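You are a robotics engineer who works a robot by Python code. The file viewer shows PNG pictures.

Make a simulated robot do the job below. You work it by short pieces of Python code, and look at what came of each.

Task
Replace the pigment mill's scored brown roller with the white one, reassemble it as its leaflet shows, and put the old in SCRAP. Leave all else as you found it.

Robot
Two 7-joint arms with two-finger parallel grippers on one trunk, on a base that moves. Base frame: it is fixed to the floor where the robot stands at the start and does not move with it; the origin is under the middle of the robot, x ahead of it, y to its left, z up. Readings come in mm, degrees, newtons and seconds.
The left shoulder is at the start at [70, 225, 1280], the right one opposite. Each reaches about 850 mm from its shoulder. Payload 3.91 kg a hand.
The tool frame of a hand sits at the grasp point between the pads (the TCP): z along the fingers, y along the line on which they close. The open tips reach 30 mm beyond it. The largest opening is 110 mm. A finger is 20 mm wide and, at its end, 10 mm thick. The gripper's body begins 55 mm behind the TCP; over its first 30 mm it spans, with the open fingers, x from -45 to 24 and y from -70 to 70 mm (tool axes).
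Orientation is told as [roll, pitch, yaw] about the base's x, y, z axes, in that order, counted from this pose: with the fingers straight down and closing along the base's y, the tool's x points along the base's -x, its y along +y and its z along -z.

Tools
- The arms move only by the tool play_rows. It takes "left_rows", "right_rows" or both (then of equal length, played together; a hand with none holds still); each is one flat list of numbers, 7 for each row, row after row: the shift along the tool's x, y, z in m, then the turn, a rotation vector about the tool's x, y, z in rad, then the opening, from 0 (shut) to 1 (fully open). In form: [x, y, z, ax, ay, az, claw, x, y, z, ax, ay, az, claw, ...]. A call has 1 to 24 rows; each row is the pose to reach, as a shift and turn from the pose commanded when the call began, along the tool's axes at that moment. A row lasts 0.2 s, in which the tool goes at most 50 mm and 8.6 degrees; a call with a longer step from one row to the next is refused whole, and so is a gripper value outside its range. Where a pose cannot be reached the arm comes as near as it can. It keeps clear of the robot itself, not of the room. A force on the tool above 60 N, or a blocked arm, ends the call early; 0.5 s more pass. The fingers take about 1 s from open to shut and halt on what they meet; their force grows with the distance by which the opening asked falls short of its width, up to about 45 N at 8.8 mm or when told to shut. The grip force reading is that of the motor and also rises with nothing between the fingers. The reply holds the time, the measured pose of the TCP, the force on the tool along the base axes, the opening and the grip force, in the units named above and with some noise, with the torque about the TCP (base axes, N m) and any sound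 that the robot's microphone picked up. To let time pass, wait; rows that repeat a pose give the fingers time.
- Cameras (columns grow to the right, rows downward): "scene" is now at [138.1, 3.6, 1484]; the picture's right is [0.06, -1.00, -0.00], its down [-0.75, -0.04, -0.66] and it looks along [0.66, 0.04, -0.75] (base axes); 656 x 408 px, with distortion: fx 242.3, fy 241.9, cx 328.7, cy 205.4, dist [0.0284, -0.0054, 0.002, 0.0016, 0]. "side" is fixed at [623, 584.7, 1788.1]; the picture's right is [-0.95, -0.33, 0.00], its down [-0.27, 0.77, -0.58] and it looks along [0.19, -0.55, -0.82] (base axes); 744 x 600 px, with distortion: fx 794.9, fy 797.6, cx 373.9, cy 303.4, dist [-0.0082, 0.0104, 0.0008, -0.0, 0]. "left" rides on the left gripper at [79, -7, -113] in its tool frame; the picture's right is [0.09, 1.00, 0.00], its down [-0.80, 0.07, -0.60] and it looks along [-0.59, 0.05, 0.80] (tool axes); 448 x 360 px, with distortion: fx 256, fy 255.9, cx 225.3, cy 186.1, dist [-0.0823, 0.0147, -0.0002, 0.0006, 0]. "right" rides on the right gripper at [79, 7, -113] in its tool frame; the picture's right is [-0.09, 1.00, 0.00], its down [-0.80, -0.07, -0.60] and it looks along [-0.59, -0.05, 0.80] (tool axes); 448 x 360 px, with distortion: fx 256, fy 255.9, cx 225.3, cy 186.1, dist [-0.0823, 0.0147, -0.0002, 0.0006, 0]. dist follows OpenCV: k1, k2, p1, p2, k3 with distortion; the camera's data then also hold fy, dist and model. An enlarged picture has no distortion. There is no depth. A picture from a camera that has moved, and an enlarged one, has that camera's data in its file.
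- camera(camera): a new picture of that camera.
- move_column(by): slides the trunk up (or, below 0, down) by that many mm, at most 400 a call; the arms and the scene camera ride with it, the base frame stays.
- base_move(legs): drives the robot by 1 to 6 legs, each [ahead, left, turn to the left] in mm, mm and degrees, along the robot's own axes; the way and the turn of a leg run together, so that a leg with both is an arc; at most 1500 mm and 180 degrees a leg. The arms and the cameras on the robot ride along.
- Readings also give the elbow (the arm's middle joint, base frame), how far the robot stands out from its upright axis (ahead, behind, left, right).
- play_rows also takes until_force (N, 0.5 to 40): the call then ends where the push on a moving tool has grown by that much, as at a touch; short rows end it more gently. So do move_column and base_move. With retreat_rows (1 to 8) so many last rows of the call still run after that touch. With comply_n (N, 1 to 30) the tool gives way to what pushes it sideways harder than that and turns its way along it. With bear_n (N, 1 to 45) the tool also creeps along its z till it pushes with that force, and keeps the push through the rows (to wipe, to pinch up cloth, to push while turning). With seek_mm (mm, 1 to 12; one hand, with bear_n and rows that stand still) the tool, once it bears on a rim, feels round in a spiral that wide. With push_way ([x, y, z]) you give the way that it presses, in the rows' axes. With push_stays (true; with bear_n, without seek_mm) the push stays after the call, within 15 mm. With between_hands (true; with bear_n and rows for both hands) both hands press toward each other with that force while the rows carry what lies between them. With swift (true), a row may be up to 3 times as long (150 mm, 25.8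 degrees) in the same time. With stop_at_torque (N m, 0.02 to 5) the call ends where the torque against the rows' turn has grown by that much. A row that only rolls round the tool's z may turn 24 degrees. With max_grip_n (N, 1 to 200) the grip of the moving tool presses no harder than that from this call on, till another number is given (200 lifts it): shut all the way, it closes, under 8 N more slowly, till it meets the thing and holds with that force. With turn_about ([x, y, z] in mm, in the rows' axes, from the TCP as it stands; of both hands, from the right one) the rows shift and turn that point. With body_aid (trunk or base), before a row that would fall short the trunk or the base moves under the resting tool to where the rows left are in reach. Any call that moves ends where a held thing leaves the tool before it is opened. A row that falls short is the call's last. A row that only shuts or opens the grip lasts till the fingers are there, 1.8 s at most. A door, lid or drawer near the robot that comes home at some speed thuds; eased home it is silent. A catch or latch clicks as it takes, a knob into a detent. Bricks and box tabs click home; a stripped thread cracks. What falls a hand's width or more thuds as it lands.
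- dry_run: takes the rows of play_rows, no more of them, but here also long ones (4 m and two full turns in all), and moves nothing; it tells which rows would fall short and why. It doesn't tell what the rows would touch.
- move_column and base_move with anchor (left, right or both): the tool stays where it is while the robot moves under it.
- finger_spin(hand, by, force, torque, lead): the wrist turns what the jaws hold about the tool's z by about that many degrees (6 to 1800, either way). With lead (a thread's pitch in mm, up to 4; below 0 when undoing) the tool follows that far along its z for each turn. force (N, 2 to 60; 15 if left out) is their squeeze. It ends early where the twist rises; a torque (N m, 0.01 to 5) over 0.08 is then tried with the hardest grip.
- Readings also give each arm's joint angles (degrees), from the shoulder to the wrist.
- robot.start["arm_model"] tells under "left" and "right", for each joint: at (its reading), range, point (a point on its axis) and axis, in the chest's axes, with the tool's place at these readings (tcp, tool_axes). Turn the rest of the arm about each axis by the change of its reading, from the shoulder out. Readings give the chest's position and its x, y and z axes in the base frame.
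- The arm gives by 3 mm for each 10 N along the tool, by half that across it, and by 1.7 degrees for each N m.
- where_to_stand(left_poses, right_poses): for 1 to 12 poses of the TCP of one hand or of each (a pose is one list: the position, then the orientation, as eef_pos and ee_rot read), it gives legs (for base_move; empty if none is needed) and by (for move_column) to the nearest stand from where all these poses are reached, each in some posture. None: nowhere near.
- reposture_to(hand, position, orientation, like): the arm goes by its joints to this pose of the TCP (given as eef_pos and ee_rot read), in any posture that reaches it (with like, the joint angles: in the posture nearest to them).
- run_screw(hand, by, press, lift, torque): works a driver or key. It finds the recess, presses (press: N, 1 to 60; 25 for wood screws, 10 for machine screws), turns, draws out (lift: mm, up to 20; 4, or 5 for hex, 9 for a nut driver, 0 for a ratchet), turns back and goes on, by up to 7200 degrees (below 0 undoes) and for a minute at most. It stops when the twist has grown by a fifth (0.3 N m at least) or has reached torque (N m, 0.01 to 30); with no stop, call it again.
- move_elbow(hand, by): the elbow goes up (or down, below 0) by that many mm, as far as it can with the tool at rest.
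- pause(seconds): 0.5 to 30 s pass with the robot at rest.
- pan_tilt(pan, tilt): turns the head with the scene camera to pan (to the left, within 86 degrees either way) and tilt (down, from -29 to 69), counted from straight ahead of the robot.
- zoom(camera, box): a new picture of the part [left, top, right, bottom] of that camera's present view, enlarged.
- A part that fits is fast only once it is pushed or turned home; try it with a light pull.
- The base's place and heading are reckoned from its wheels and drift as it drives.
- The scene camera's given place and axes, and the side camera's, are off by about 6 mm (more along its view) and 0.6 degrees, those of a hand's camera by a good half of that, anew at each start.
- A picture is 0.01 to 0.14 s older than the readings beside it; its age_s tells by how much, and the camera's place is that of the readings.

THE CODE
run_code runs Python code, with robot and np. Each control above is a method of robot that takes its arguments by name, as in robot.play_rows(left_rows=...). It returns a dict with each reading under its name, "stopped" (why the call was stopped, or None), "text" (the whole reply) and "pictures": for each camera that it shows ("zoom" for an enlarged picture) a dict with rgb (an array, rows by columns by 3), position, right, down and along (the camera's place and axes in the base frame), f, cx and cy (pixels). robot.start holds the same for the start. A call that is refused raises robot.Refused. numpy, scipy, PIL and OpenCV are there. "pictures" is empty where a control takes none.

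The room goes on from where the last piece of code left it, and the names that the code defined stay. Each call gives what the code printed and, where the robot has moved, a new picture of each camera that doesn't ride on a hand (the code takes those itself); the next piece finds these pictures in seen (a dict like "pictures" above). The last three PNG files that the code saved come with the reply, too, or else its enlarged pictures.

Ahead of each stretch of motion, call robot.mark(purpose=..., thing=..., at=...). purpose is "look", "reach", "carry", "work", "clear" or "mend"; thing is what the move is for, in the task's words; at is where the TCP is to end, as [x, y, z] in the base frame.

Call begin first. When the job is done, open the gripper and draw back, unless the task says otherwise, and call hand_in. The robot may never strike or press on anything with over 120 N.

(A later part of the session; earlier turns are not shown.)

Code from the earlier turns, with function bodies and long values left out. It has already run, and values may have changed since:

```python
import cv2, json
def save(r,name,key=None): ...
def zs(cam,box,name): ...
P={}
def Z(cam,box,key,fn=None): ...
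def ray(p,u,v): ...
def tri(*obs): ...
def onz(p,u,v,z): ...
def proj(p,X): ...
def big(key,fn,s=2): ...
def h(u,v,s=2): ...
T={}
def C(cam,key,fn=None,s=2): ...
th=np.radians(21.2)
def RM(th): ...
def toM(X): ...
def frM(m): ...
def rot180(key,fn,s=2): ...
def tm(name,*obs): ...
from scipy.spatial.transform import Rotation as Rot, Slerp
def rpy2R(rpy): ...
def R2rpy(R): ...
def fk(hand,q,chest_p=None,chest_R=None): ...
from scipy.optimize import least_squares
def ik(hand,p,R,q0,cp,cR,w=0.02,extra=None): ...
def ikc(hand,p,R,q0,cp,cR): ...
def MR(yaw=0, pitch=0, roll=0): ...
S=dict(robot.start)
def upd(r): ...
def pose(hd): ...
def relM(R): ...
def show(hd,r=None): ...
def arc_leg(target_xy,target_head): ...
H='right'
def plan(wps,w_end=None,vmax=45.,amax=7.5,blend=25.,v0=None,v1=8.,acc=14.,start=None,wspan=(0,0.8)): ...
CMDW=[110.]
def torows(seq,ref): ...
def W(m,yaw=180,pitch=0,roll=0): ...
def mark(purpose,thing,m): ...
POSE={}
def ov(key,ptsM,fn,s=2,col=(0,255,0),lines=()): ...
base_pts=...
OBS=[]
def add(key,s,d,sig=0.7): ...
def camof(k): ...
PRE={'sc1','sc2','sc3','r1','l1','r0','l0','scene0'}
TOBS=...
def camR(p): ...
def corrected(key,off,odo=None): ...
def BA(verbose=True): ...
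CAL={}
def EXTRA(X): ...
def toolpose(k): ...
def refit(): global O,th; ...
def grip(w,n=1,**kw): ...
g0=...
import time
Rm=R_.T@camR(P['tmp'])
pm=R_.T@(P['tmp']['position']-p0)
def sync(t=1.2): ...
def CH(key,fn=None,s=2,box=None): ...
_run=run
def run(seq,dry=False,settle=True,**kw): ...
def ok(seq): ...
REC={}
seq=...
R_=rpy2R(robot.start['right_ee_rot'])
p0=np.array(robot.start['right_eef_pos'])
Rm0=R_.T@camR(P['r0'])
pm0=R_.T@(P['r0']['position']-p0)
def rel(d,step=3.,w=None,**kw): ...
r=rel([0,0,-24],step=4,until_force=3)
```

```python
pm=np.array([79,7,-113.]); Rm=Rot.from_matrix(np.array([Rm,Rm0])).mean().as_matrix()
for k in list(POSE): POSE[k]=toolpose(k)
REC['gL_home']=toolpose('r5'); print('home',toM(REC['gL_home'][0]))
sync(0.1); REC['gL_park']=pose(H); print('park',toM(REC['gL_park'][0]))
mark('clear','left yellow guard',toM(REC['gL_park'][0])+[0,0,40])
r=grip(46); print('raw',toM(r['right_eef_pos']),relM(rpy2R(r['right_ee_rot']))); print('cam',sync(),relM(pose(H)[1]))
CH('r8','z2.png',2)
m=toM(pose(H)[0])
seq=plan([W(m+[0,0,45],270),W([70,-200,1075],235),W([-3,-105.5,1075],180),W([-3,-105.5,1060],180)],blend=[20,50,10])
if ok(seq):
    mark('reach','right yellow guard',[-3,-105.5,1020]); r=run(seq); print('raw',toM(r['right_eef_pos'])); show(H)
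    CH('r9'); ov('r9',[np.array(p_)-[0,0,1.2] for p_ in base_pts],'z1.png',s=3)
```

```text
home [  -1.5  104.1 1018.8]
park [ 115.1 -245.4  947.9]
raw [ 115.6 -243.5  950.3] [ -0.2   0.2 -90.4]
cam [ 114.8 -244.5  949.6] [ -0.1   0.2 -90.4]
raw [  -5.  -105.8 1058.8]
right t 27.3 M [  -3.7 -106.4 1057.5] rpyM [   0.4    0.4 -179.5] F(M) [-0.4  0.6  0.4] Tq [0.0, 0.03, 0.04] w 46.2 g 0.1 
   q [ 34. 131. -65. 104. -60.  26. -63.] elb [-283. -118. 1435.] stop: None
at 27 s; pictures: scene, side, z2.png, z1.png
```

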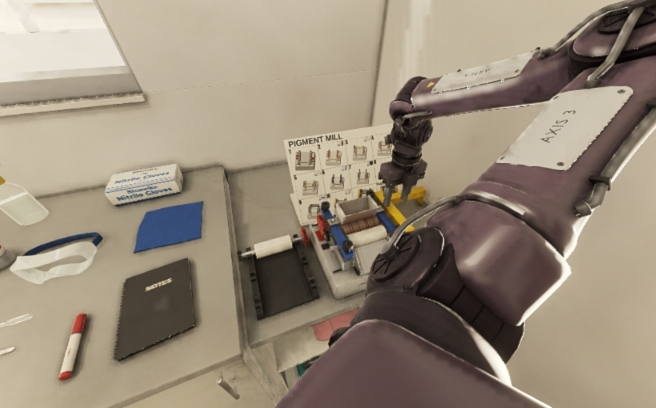

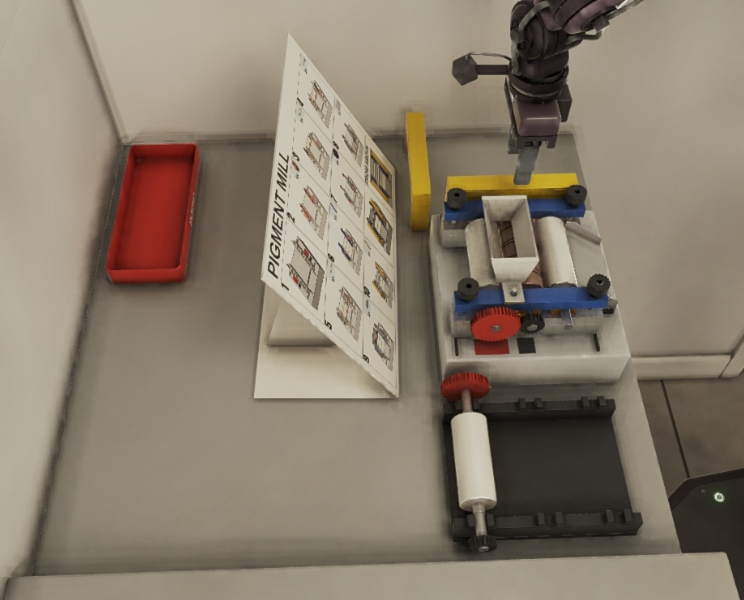

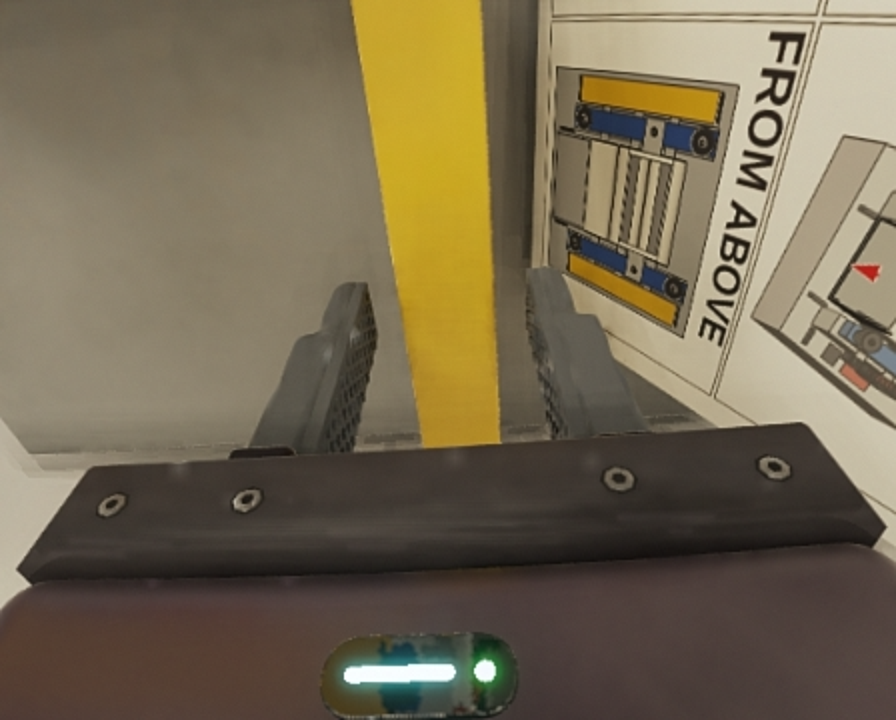

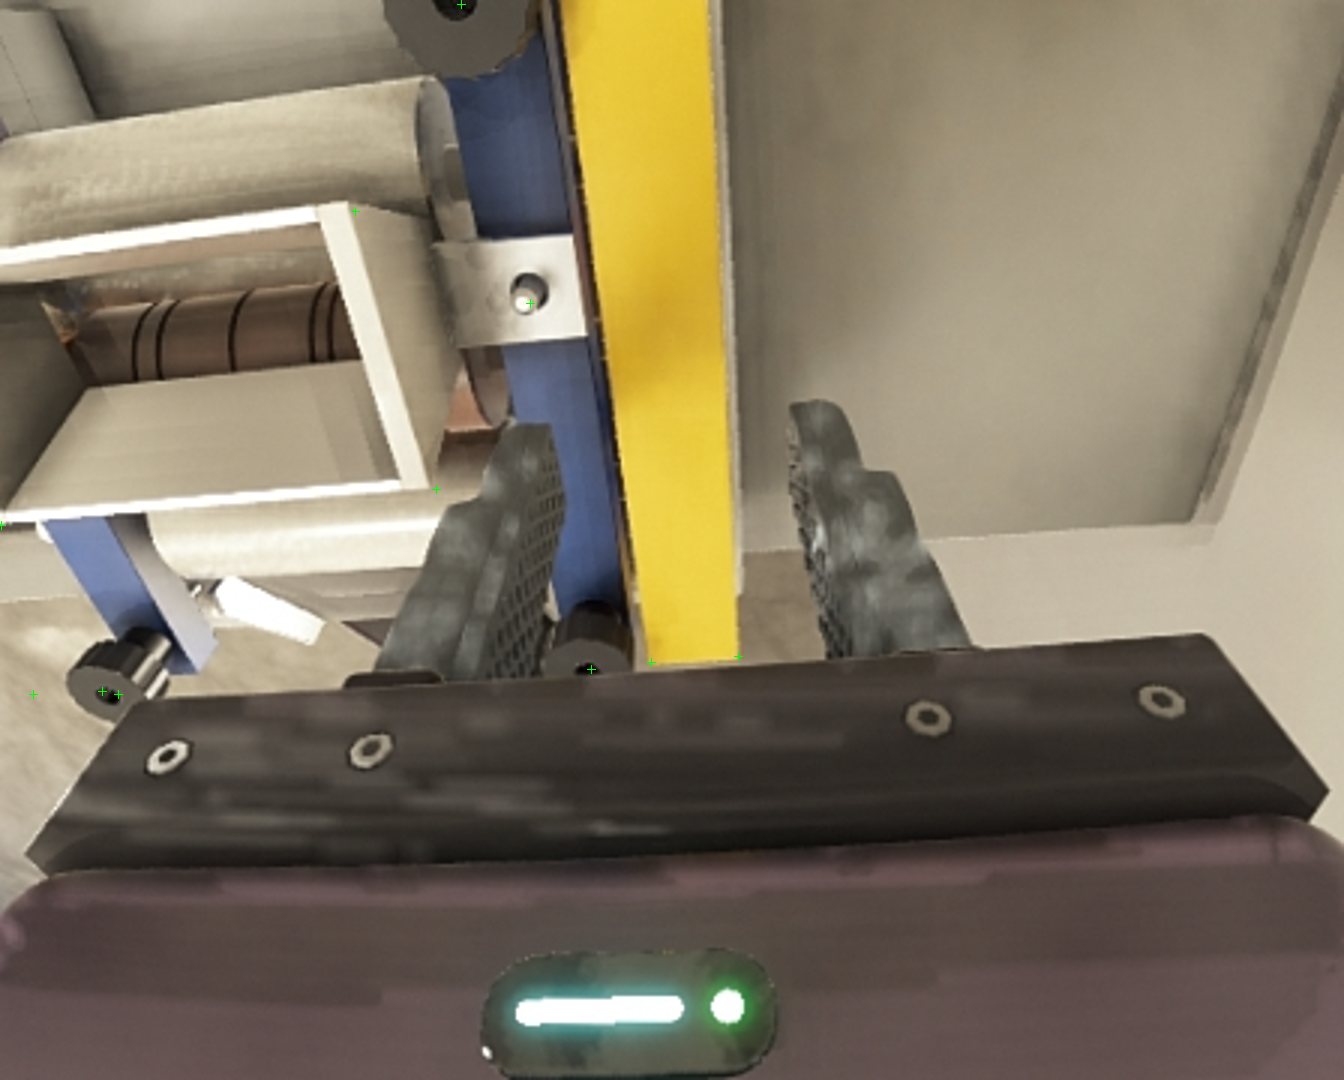

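```python
def skew(v): return np.array([[0,-v[2],v[1]],[v[2],0,-v[0]],[-v[1],v[0],0]])
class KF: pass
K=KF(); K.p=0.5*(np.array(r['right_eef_pos'])+toolpose('r9')[0]); K.R=Rot.from_matrix(np.array([rpy2R(r['right_ee_rot']),toolpose('r9')[1]])).mean().as_matrix()
K.C=np.diag([0.8**2]*3+[np.radians(0.25)**2]*3)
def pose(hd='right'):
    if hd=='right': return K.p.copy(),K.R.copy()
    return np.array(S[hd+'_eef_pos'],float), rpy2R(S[hd+'_ee_rot'])
def kmove(p,R):
    F=np.eye(6); F[:3,3:]=-skew(p-K.p); K.C=F@K.C@F.T+np.diag([0.15**2]*3+[np.radians(0.03)**2]*3); K.p=np.array(p,float); K.R=R.copy()
def kmeas(p,R,sp=1.2,sa=0.35):
    y=np.r_[p-K.p,Rot.from_matrix(R@K.R.T).as_rotvec()]; Rn=np.diag([sp**2]*3+[np.radians(sa)**2]*3)
    if np.linalg.norm(y[:3])>6 or np.degrees(np.linalg.norm(y[3:]))>2: print('LARGE deviation',RM(th).T@y[:3],np.degrees(RM(th).T@y[3:])); K.C=K.C+np.outer(y,y)*4
    G=K.C@np.linalg.inv(K.C+Rn); d=G@y; K.p=K.p+d[:3]; K.R=Rot.from_rotvec(d[3:]).as_matrix()@K.R; K.C=(np.eye(6)-G)@K.C
def rawpose(): return np.array(S['right_eef_pos'],float),rpy2R(S['right_ee_rot'])
def sync(t=1.0,use=True):
    time.sleep(t); P['tmp']=robot.camera(camera='right')['pictures']['right']; K.cam=toolpose('tmp')
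    F=np.array(S['right_force'])
    if use and np.linalg.norm(F)<8: kmeas(*K.cam); kmeas(*rawpose(),sp=1.5)
def notes(r):
    ex=[l for l in r['text'].split('\n') if not l.startswith(('t:','left_','right_','right joints','left joints','trunk','robot x','stands','chest','head'))]
    if ex: print('NOTE',ex)
def run(seq,settle=True,use=True,**kw):
    nch=int(np.ceil(len(seq)/24)); sz=int(np.ceil(len(seq)/nch))
    for i in range(0,len(seq),sz):
        ch=seq[i:i+sz]; ref=pose(H)
        r=upd(robot.play_rows(**{H+'_rows':torows(ch,ref)},**kw)); CMDW[0]=ch[-1][2]; notes(r)
        if r['stopped']:
            pr,Rr=rawpose(); Q=np.array([ref[0]]+[c[0] for c in ch]); best=None
            for j in range(len(ch)):
                d=Q[j+1]-Q[j]; L=np.linalg.norm(d)
                if L<1e-6: continue
                t=np.clip((pr-Q[j])@d/L**2,0,1); q=Q[j]+t*d; e=np.linalg.norm(q-pr)
                if best is None or e<best[0]: best=(e,q,ch[j][1],d/L)
            if best is None: kmove(pr,Rr)
            else: kmove(best[1],best[2]); K.C[:3,:3]+=np.outer(best[3],best[3])*1.5
            break
        kmove(ch[-1][0],ch[-1][1])
    if settle: sync(use=use)
    return r
def show(hd='right'):
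    p,R=pose(hd); pr,Rr=rawpose()
    F=S.get('right_force')
    print('t',S['t'],'cmd',toM(p),relM(R),'raw',toM(pr),relM(Rr),'cam',toM(K.cam[0]) if hasattr(K,'cam') else '','\n   F',RM(th).T@np.array(F),'Tq',np.round(RM(th).T@np.array(S[hd+'_torque']),2).tolist(),'w',S[hd+'_width'],'g',S[hd+'_grasp_force'],'q',np.round(S[hd+'_joint angles']),'elb',toM(S[hd+'_elbow']).round())
def grip(w,n=1,**kw):
    r=upd(robot.play_rows(**{H+'_rows':[0,0,0,0,0,0,w/110]*n},**kw)); CMDW[0]=w; notes(r); sync(0.5)
    if 'right_mean force' in r: print('meanF',RM(th).T@np.array(r['right_mean force']))
    return r
T['pinR']=frM([22,-75,997]); T['gRfi']=frM([-88.5,-92,1000])
add('r9',3,{'pinR':(523,302),'hBR':(349,202),'hFR':(429,487),'gRfi':(649,663),'gRfo':(739,658),'kFL':(107,694),'hFL':(5,523)},0.5)
add('sc1',2,{'pinR':(801,165)},3)
mark('reach','right yellow guard',[-3,-105.5,1019.5])
run(plan([W([-3,-105.5,1019.5])],vmax=25,v1=4)); show()
CH('r10','z1.png',3)
grip(0); show(); REC['gR_home']=pose(H); CH('r11','z2.png',2)
```

```text
t 28.1 cmd [  -2.8 -105.4 1019.7] [  -0.1   -0.1 -180. ] raw [  -2.4 -105.1 1020.6] [  -0.3   -0.4 -179.9] cam [  -2.3 -105.5 1019.4] 
   F [ 0.2  0.7 -0.8] Tq [-0.02, 0.04, -0.02] w 46.2 g 0.0 q [ 34. 127. -69. 102. -56.  23. -62.] elb [-268. -122. 1422.]
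meanF [0.5 0.2 0.1]
t 29.1 cmd [  -2.6 -105.6 1019.9] [ -0.2  -0.  180. ] raw [  -2.3 -105.2 1020.8] [ -0.2   0.  179.9] cam [  -2.5 -106.6 1020.2] 
   F [1.7 2.1 0.4] Tq [-0.03, -0.12, -0.02] w 26.2 g 45.2 q [ 34. 127. -69. 103. -55.  23. -61.] elb [-269. -123. 1424.]
at 29 s; pictures: scene, side, z1.png, z2.png
```

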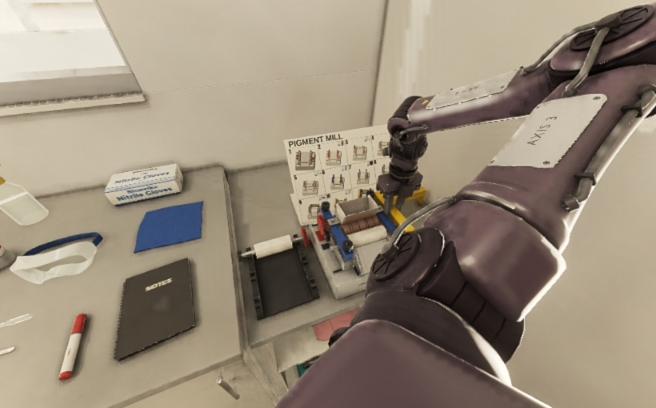

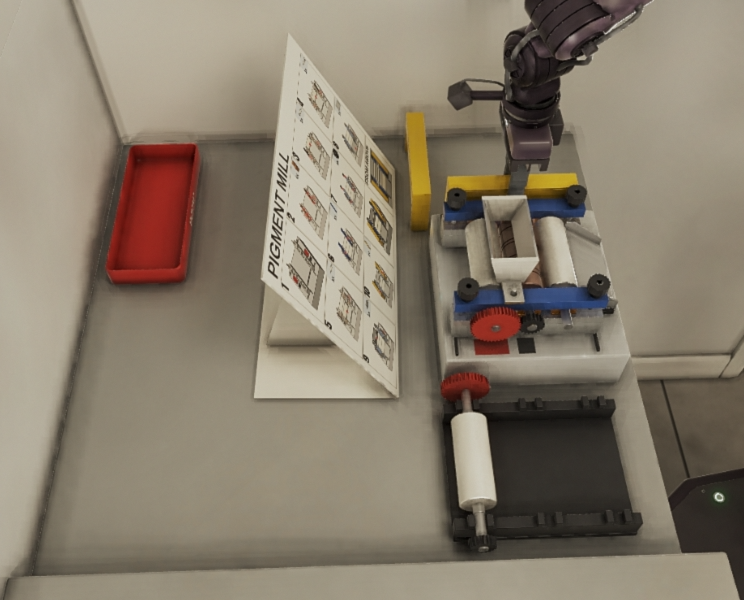

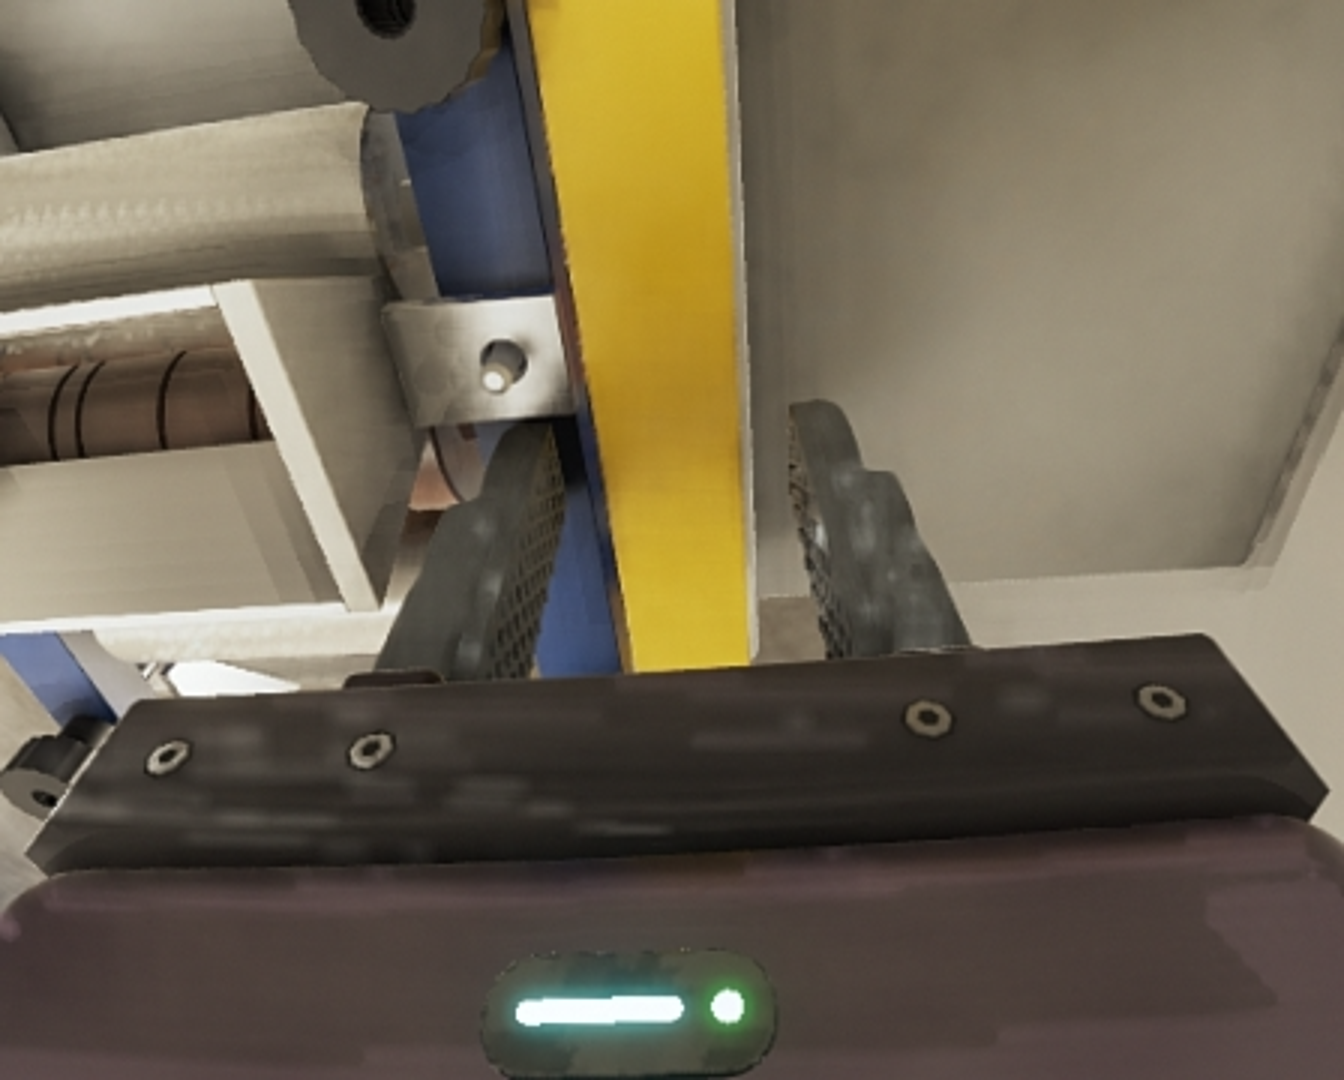

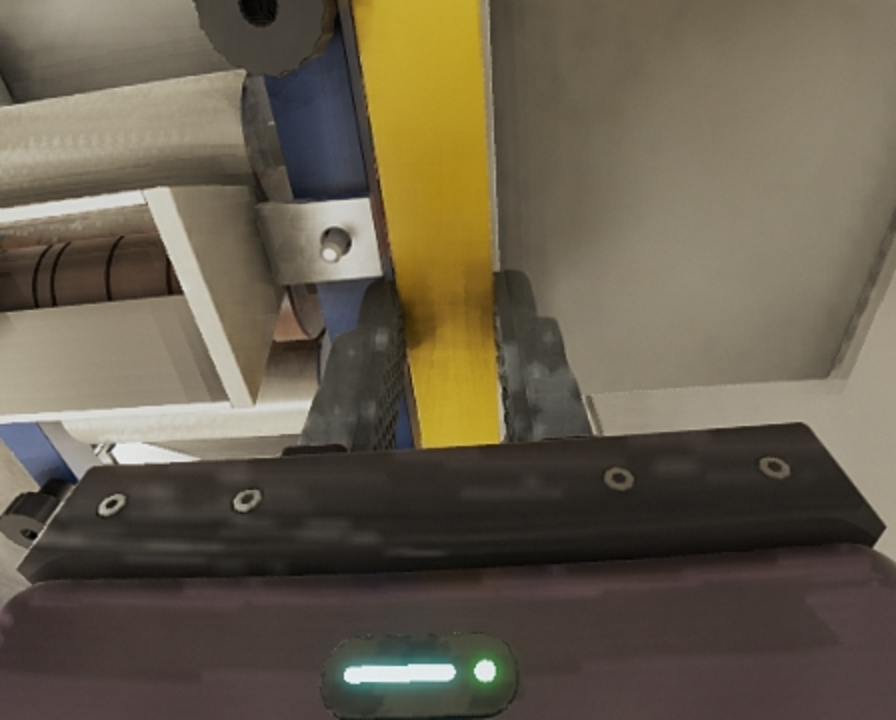

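```python
add('r10',3,{'pinR':(495,380),'hBR':(249,280),'hFR':(380,610),'kFL':(45,797),'kBR':(386,8)},0.5)
m=toM(pose()[0])
seq=plan([W(m+[0,0,50]),W([10,-205,1080],185),W([58,-245,1060],270),W([58,-245,949.5],270)],blend=[15,40,40],v0=6,v1=3)
if ok(seq):
    mark('carry','right yellow guard',[58,-245,949.5]); r=run(seq); show(); CH('r12','z1.png',2)
```

```text
NOTE ['heard: pop']
t 33.8 cmd [  57.5 -245.   949.7] [ -0.    0.  -90.1] raw [  56.4 -245.1  951.3] [ -0.1   0.1 -90.2] cam [  56.8 -244.7  949.8] 
   F [-0.5 -0.2  0.7] Tq [0.08, 0.02, -0.02] w 26.2 g 45.1 q [  -1.  111.  -69.   66.  -25.   43. -151.] elb [-170.  -91. 1370.]
at 34 s; pictures: scene, side, z1.png
```

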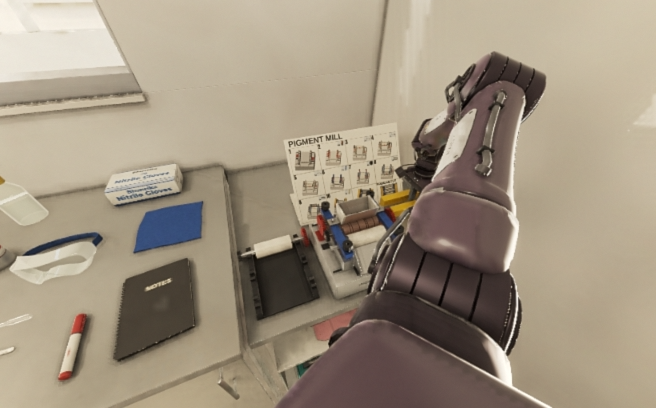

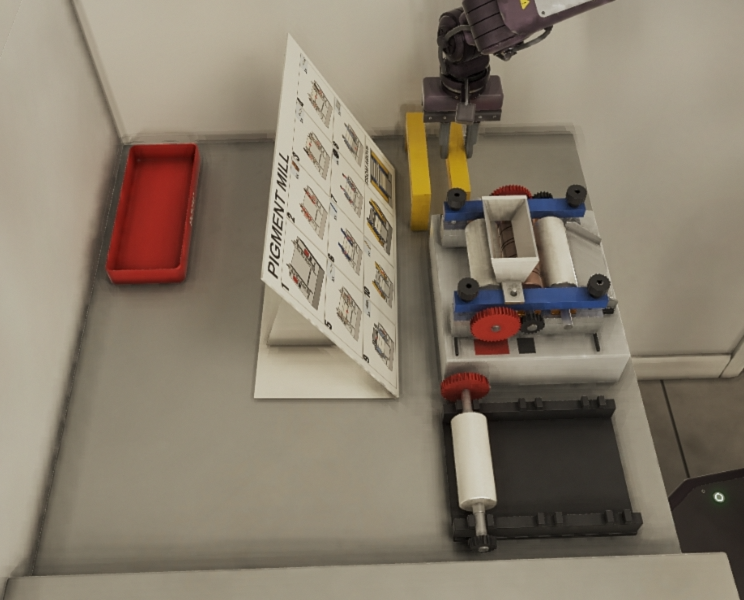

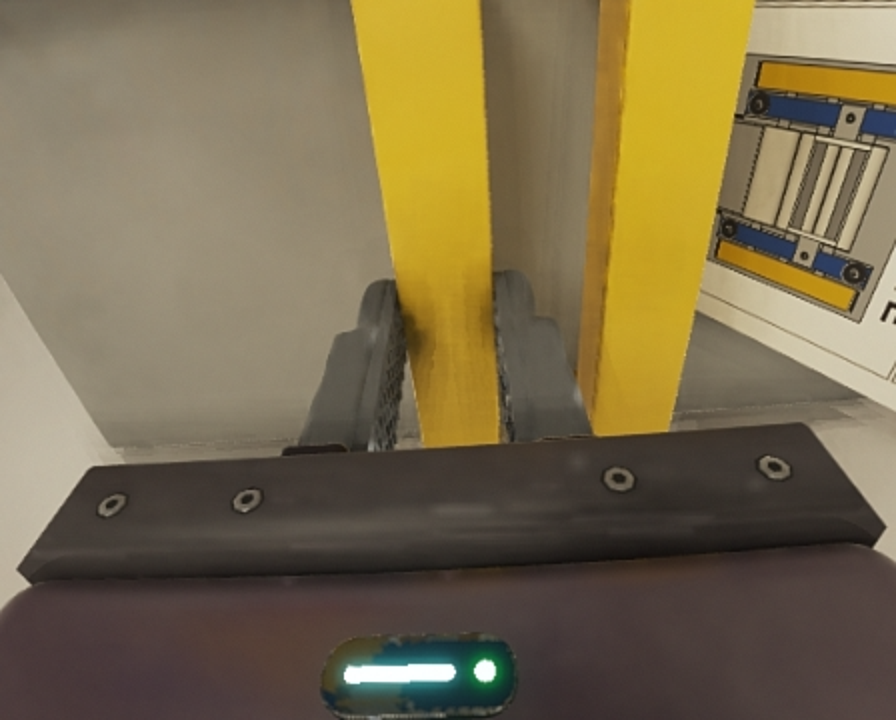

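```python
REC['gR_park']=pose(); m=toM(pose()[0])
mark('clear','right yellow guard',m+[0,0,40]); grip(42)
seq=plan([W(m+[0,0,40],270),W([45,-170,1085],270),W([22.3,0,1100],270),W([22.3,0,1075],270)],blend=[20,60,20],w_end=78,wspan=(0.2,0.7))
if ok(seq):
    mark('reach','hopper',[22.3,0,1040]); r=run(seq); show(); CH('r13'); ov('r13',[np.array(p_)-[0,0,1.2] for p_ in base_pts],'z1.png',s=3)
```

```text
meanF [ 0.  -0.3  1.2]
t 37.0 cmd [  22.7   -0.  1075.2] [ -0.    0.  -90.1] raw [  22.6    0.3 1075.8] [ -0.2   0.1 -90.2] cam [  23.8    0.  1075.7] 
   F [0.  0.3 0.1] Tq [-0.02, 0.01, 0.01] w 77.9 g 0.1 q [  15.  132.  -44.  110.  -54.   30. -132.] elb [-242.  -76. 1468.]
at 37 s; pictures: scene, side, z1.png
```

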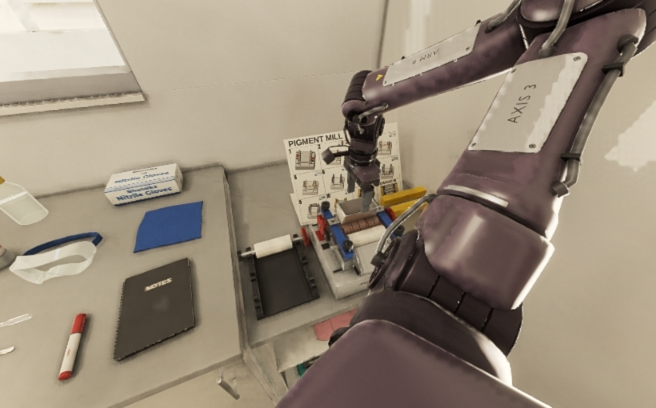

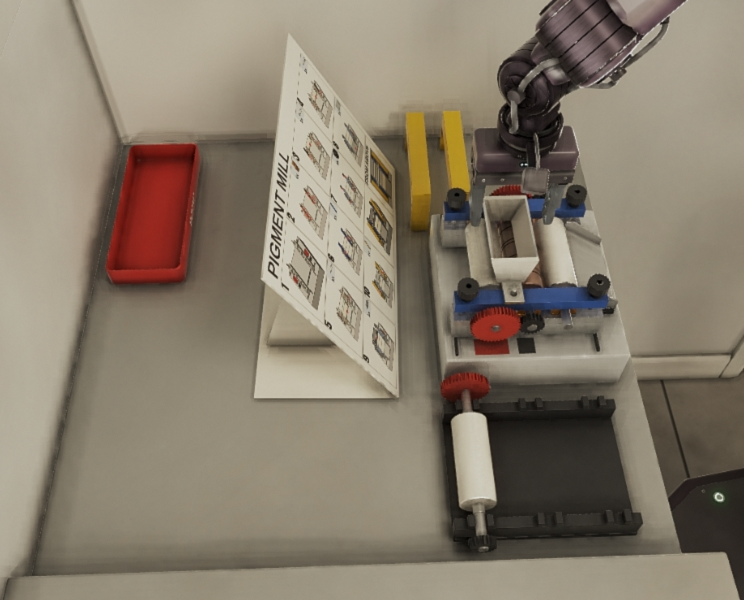

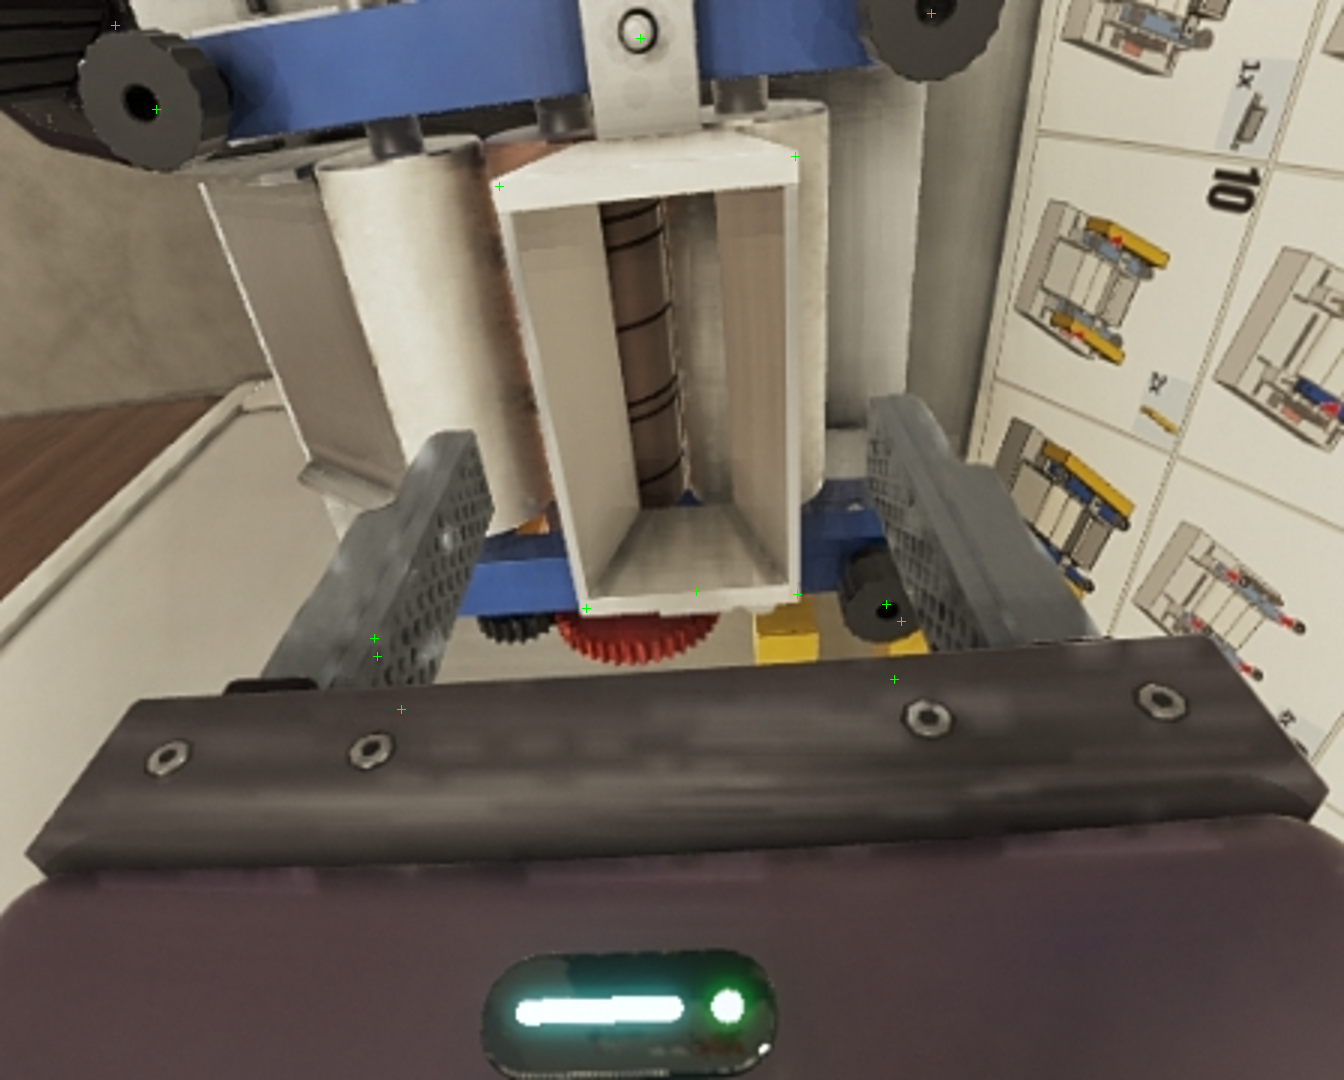

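```python
add('r13',3,{'kFL':(140,103),'kBL':(935,7),'pinL':(637,30),'hFL':(493,182),'hBL':(798,152),'hFR':(582,614),'hBR':(801,600),'kBR':(887,610)},0.5)
TOBS+= [('r13',*h(473,431,3),'f',-1,77.9,0.6),('r13',*h(870,398,3),'f',1,77.9,0.6)]
import inspect
JIT=np.array([.7,.7,.7,.15,.15,.15])
def BA(verbose=True):
    names=sorted({o[3] for o in OBS}); cams=['scene','side','right','left']
    keys=sorted({o[0] for o in OBS if camof(o[0])=='right'}); grp={k:tuple(np.round(P[k]['position']/2)) for k in keys}; gl=sorted(set(grp.values()))
    x0=np.r_[np.concatenate([CAL[c] for c in cams]),CAL['odo'],CAL.get('tf',[25,24.4,44.5,-63.7,10,29.3]),np.zeros(6*len(gl)),np.concatenate([T[n] for n in names])]
    def unpack(x):
        offs={c:x[6*i:6*i+6] for i,c in enumerate(cams)}; return offs,x[24:27],x[27:33],x[33:33+6*len(gl)].reshape(-1,6),dict(zip(names,x[33+6*len(gl):].reshape(-1,3)))
    def f(x,detail=False):
        offs,odo,tf,jit,X=unpack(x); cache={}
        def cam(k,j=True):
            if (k,j) not in cache:
                c=camof(k); o=offs[c]+(jit[gl.index(grp[k])] if (j and k in grp) else 0)
                cache[(k,j)]=corrected(k,o,odo if (k in PRE or c=='side') else None)
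            return cache[(k,j)]
        r=[(proj(cam(k),X[n])-[u,v])/sg for k,u,v,n,sg in OBS]
        for k,u,v,kind,sy,w,sg in TOBS:
            t={'s1':[tf[0],sy*tf[1],tf[3]],'s2':[tf[0],sy*tf[2],tf[3]],'f':[tf[4],sy*w/2,tf[5]]}[kind]
            p0,R_=POSE[k]; r.append((proj(cam(k,False),p0+R_@np.array(t))-[u,v])/sg)
        if detail: return r
        pri=[offs['scene']/[4,4,7,.5,.5,.5],offs['side']/[4,4,7,.5,.5,.5],offs['right']/[2.2,2.2,4,.3,.3,.3],offs['left']/[2.2,2.2,4,.3,.3,.3],odo/[8,8,1],
             [(tf[0]-22)/4,(tf[3]+62)/10,(tf[4]-9)/1,(tf[5]-29.3)/0.7],(jit/JIT).ravel()]
        return np.r_[np.concatenate(r),np.concatenate(pri),EXTRA(X)]
    s=least_squares(f,x0,loss='soft_l1',f_scale=1.5,max_nfev=25); offs,odo,tf,jit,X=unpack(s.x)
    cov=np.linalg.pinv(s.jac.T@s.jac); sd=np.sqrt(np.diag(cov))
    if verbose:
        with np.printoptions(precision=2):
            print('right',offs['right'],'sd',sd[12:18]); print('odo',odo,'tf',tf); print('jit rms',np.sqrt((jit**2).mean(0)))
        for o,r in zip(OBS+TOBS,f(s.x,True)):
            if np.linalg.norm(r)>2.5: print('res',o[0],o[3],r)
    T.update(X); CAL.update(offs); CAL['odo']=odo; CAL['tf']=tf
    return X,dict(zip(names,sd[33+6*len(gl):].reshape(-1,3)))
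X,sd=BA()
for n in ('kBL','kFL','kBR','kFR','pinL','pinR','hBL','hFL','hBR','hFR','barRf_in','barRf_inb'): print(n,toM(X[n]),sd[n])
```

```text
right [ 1.19 -1.65  5.54  0.08 -0.23 -0.02] sd [0.39 0.83 0.84 0.15 0.13 0.08]
odo [-1.57  0.45 -0.82] tf [ 24.87  24.96  45.52 -62.77  11.37  29.06]
jit rms [0.28 0.5  0.56 0.03 0.06 0.1 ]
res r2 kBL [-0.1 -2.9]
res r1 pinL [0.9 3.6]
res r9 hFL [-5.2 -0.4]
kBL [  80.2   74.7 1008.1] [0.6 0.6 1.1]
kFL [ -80.3   75.6 1008.3] [0.8 0.6 1.1]
kBR [  79.5  -75.5 1008.2] [0.7 0.6 1.1]
kFR [ -80.5  -74.9 1008.1] [0.8 0.8 1.2]
pinL [ 22.2  74.7 995.4] [0.6 0.6 1.3]
pinR [ 22.1 -75.2 997.2] [1.1 0.6 2.3]
hBL [  51.3   53.3 1025.9] [0.6 0.6 1.3]
hFL [  -6.8   53.1 1025.3] [0.6 0.6 1.3]
hBR [  51.2  -54.2 1026.2] [0.6 0.6 1.1]
hFR [  -6.6  -53.8 1026.1] [0.6 0.5 1.1]
barRf_in [-93.6 -62.5 986. ] [0.8 1.  1.4]
barRf_inb [-94.8 -64.2 969.1] [0.8 1.  1.4]
at 37 s; pictures: none, as the robot has not moved
```

```python
def CC(key): return corrected(key,CAL['right'])
def intool(key,u,v,zt):
    p0,R_=POSE[key]; c,d=ray(CC(key),u,v); c=R_.T@(c-p0); d=R_.T@d; return c+d*(zt-c[2])/d[2]
for k,s_,l in [('r3b',3,[(326,308),(369,490),(917,259),(909,455)]),('r13',3,[(473,431),(495,513),(870,398),(866,485)])]:
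    print([intool(k,*h(u,v,s_),29.5) for u,v in l])
refit()
mark('reach','hopper',[22.3,0,1040])
run(plan([W([22.3,-0.2,1040],270)],vmax=25,v1=4)); show()
grip(0,max_grip_n=30); show(); REC['h_home']=pose(); CH('r14','z1.png',3)
```

```text
[array([ 11.2, -23.6,  29.5]), array([ -6.1, -23.2,  29.5]), array([11.3, 23.6, 29.5]), array([-6.7, 22.9, 29.5])]
[array([ 11.2, -39.3,  29.5]), array([ -8.4, -39.4,  29.5]), array([11.3, 39. , 29.5]), array([-8.4, 39.2, 29.5])]
O [ 654.5 -109.     0. ] th 19.9 [[80.2, 75.0, 1008.1], [-80.4, 75.4, 1008.3], [80.1, -75.2, 1008.2], [-79.9, -75.2, 1008.1]]
t 38.0 cmd [  22.5   -0.1 1039.9] [  0.  -0. -90.] raw [  22.8    0.7 1039.5] [  0.   -0.1 -90.1] cam [  23.2   -0.2 1039.9] 
   F [ 0.3 -0.4 -0.3] Tq [0.02, 0.03, 0.0] w 77.9 g 0.1 q [  13.  128.  -46.  110.  -51.   26. -132.] elb [-228.  -79. 1454.]
meanF [ 0.2 -0.1  0.1]
t 39.3 cmd [  22.5   -0.  1039.8] [  0.  -0. -90.] raw [  22.6    0.9 1039.2] [ -0.1  -0.1 -90.1] cam [  22.9    0.1 1039.6] 
   F [-0.8  0.1  0.5] Tq [-0.02, 0.01, 0.0] w 57.1 g 25.3 q [  13.  128.  -46.  110.  -51.   26. -132.] elb [-228.  -79. 1454.]
at 39 s; pictures: scene, side, z1.png
```

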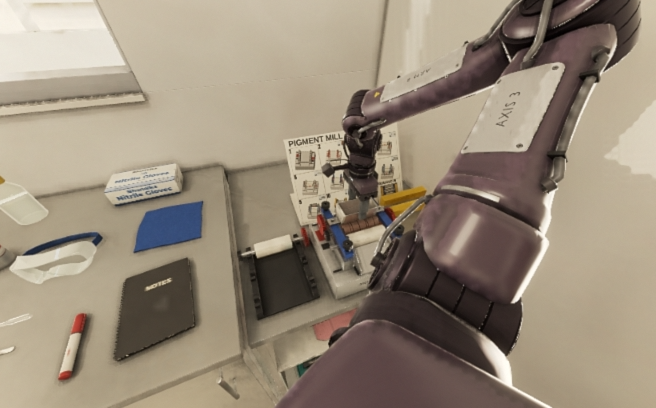

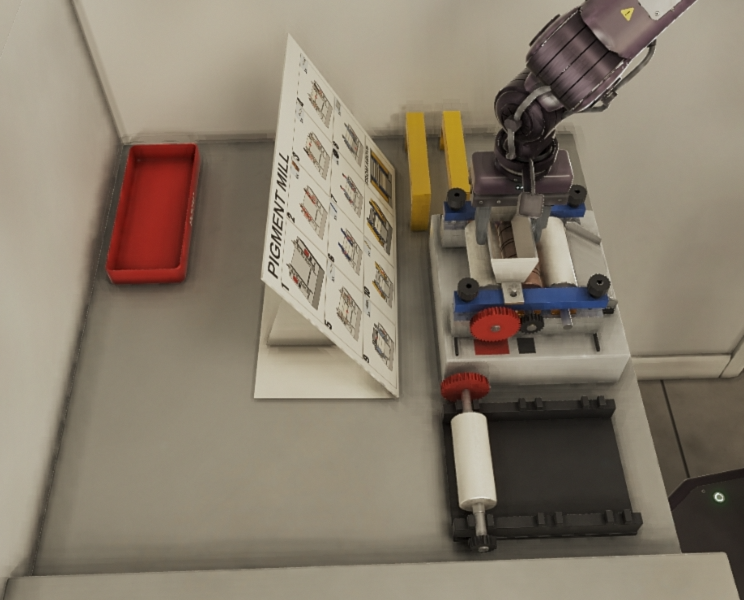

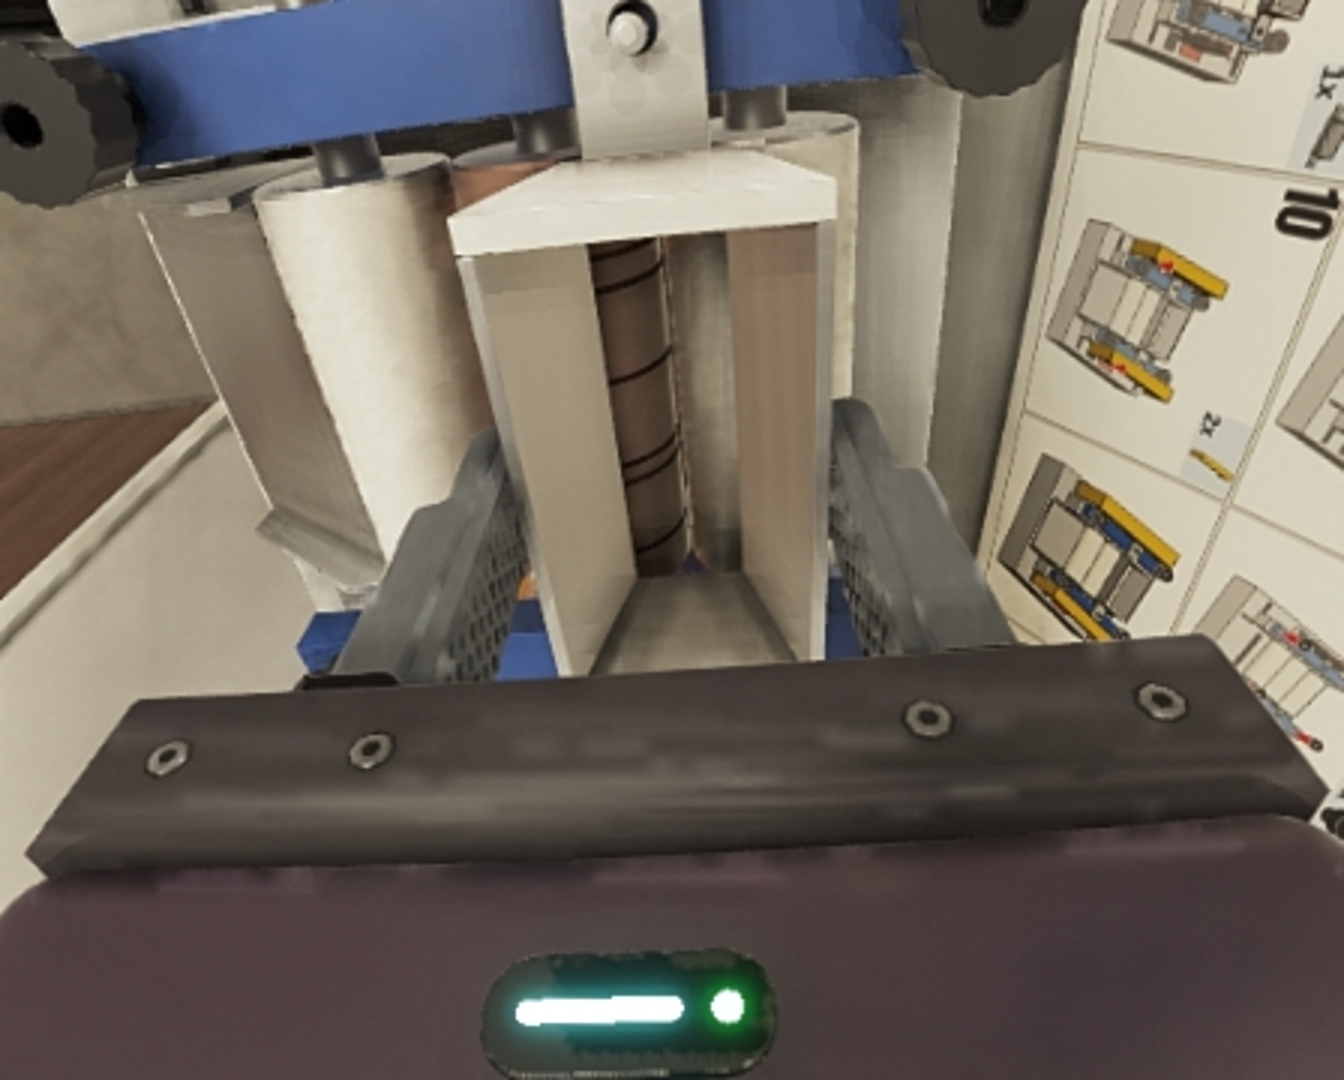

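```python
add('r14',3,{'kFL':(22,124),'kBL':(1001,3),'pinL':(627,30),'hFL':(448,217),'hBL':(836,179)},0.5)
m=toM(pose()[0])
seq=plan([W(m+[0,0,55],270),W([-60,-190,1090],270),W([-100,-245,1030],270),W([-100,-245,912],270)],blend=[25,60,50],v0=5)
if ok(seq):
    mark('carry','hopper',[-100,-245,898]); r=run(seq); show(); CH('r15','z1.png',2)
    if not r['stopped'] and S['right_width']>50:
        r=rel([0,0,-22],step=3,until_force=2.5); show(); CH('r16','z2.png',2)
```

```text
t 42.6 cmd [-100.2 -244.9  912. ] [ -0.  -0. -90.] raw [-100.9 -244.4  912.6] [ -0.1  -0.1 -90.1] cam [-100.8 -244.7  911.2] 
   F [ 0.1  0.2 -1. ] Tq [0.01, -0.01, 0.02] w 57.1 g 25.7 q [  31.  123. -105.   93.  -20.   25. -158.] elb [-256. -125. 1404.]
NOTE ["stopped in row 6 (right hand): the force on the tool changed by as much as was asked; the commanded pose now lies on the row's line, as far along as the tool got"]
t 44.2 cmd [-100.1 -244.9  900.8] [ -0.  -0. -90.] raw [-100.  -244.8  901. ] [  0.   -0.1 -90.1] cam [ -99.8 -245.2  900.5] 
   F [-0.5  0.3 -0.6] Tq [-0.01, -0.01, -0.02] w 57.1 g 25.7 q [  31.  122. -106.   92.  -19.   25. -158.] elb [-254. -129. 1400.]
at 44 s; pictures: scene, side, z1.png, z2.png
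```

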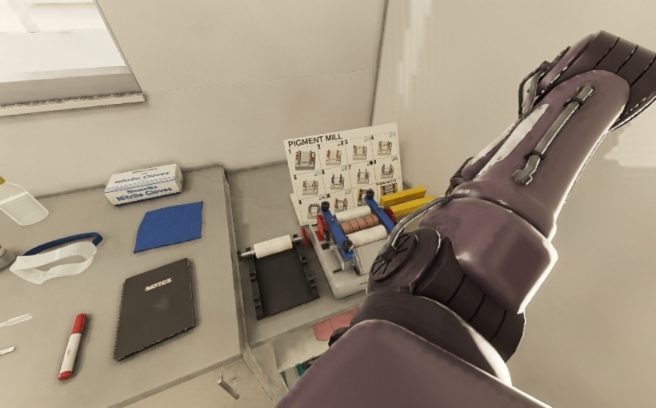

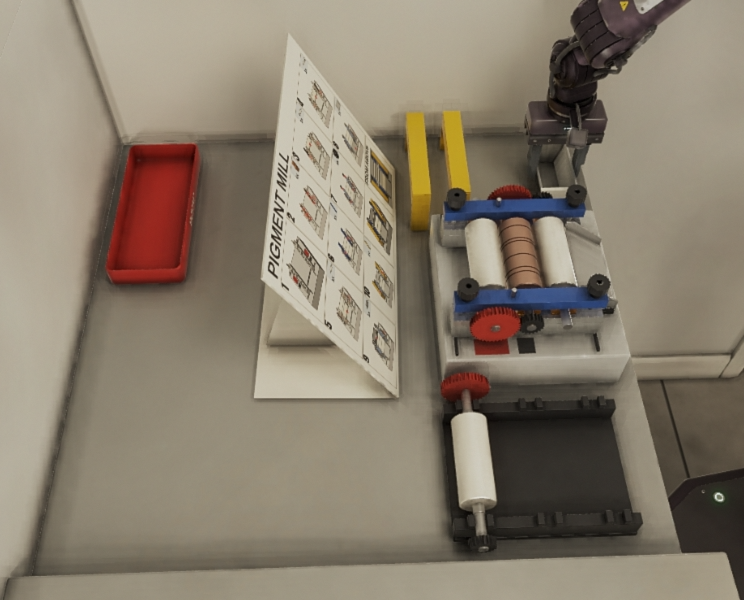

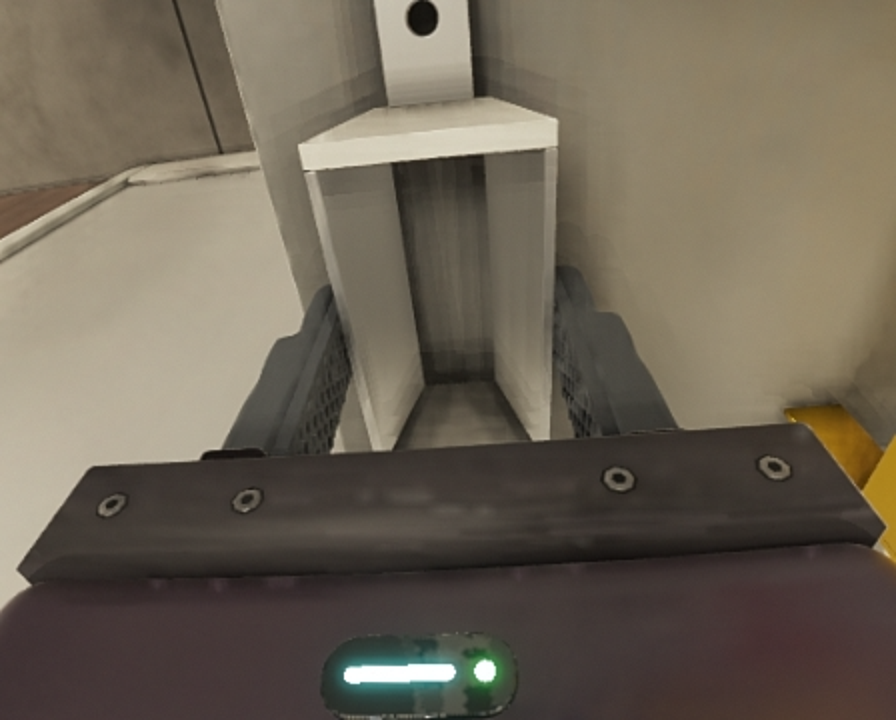

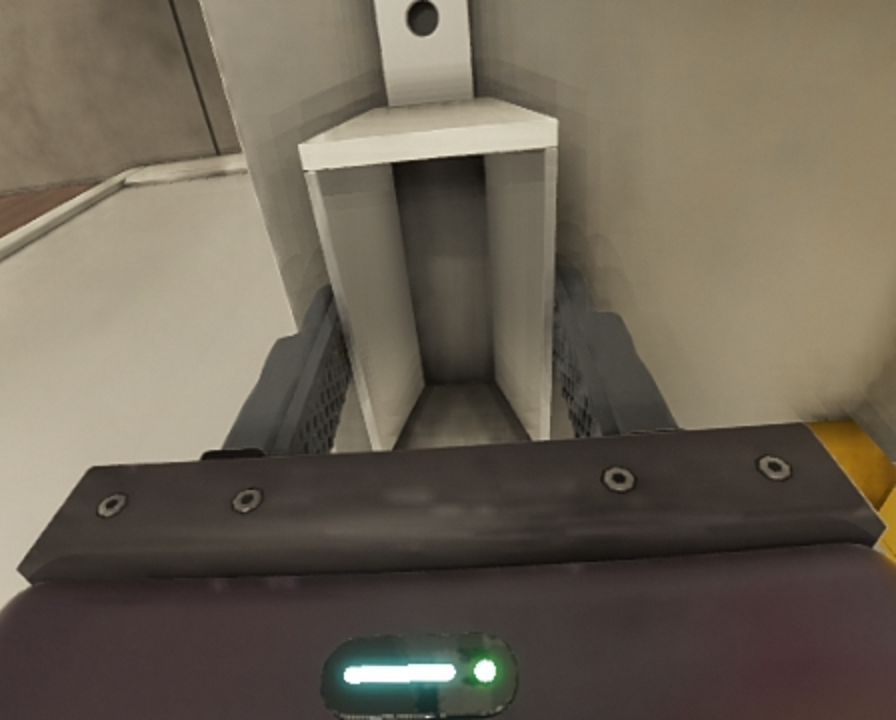

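```python
REC['h_park']=pose(); m=toM(pose()[0])
mark('clear','hopper',m+[0,0,40]); grip(72,max_grip_n=200)
KN={'BL':(80.2,75.2),'FL':(-80.2,75.2),'BR':(80.2,-75.2),'FR':(-80.2,-75.2)}
a,b=KN['FR']
seq=plan([W(m+[0,0,60],270),W([-90,-190,1060],235),W([a,b,1070],180),W([a,b,1048],180)],blend=[25,50,15],w_end=42,wspan=(0.25,0.8))
def circ(c,r_,n=24): return [([c[0]+r_*np.cos(t),c[1]+r_*np.sin(t),c[2]],[c[0]+r_*np.cos(t+2*np.pi/n),c[1]+r_*np.sin(t+2*np.pi/n),c[2]]) for t in np.arange(n)*2*np.pi/n]
def ovc(key,ptsM,fn,s=2,lines=()):
    P['_c']=CC(key); ov('_c',ptsM,fn,s,lines=lines)
if ok(seq):
    mark('reach','front right thumb nut',[a,b,1025]); r=run(seq); show(); CH('r17',box=[165,80,285,176]); ovc('r17',[[a,b,1008.2]],'z1.png',2,circ([a,b,1008.2],13))
```

```text
meanF [-0.   0.  -0.2]
t 49.2 cmd [ -80.3  -75.2 1048. ] [   0.    0. -180.] raw [ -81.7  -74.3 1048.9] [   0.1   -0.1 -179.9] cam [ -80.6  -75.7 1047.8] 
   F [ 0.1 -0.9  0.9] Tq [0.02, -0.02, -0.01] w 42.6 g 0.0 q [ 47. 139. -72. 122. -62.  19. -58.] elb [-346. -136. 1431.]
at 49 s; pictures: scene, side, z1.png
```

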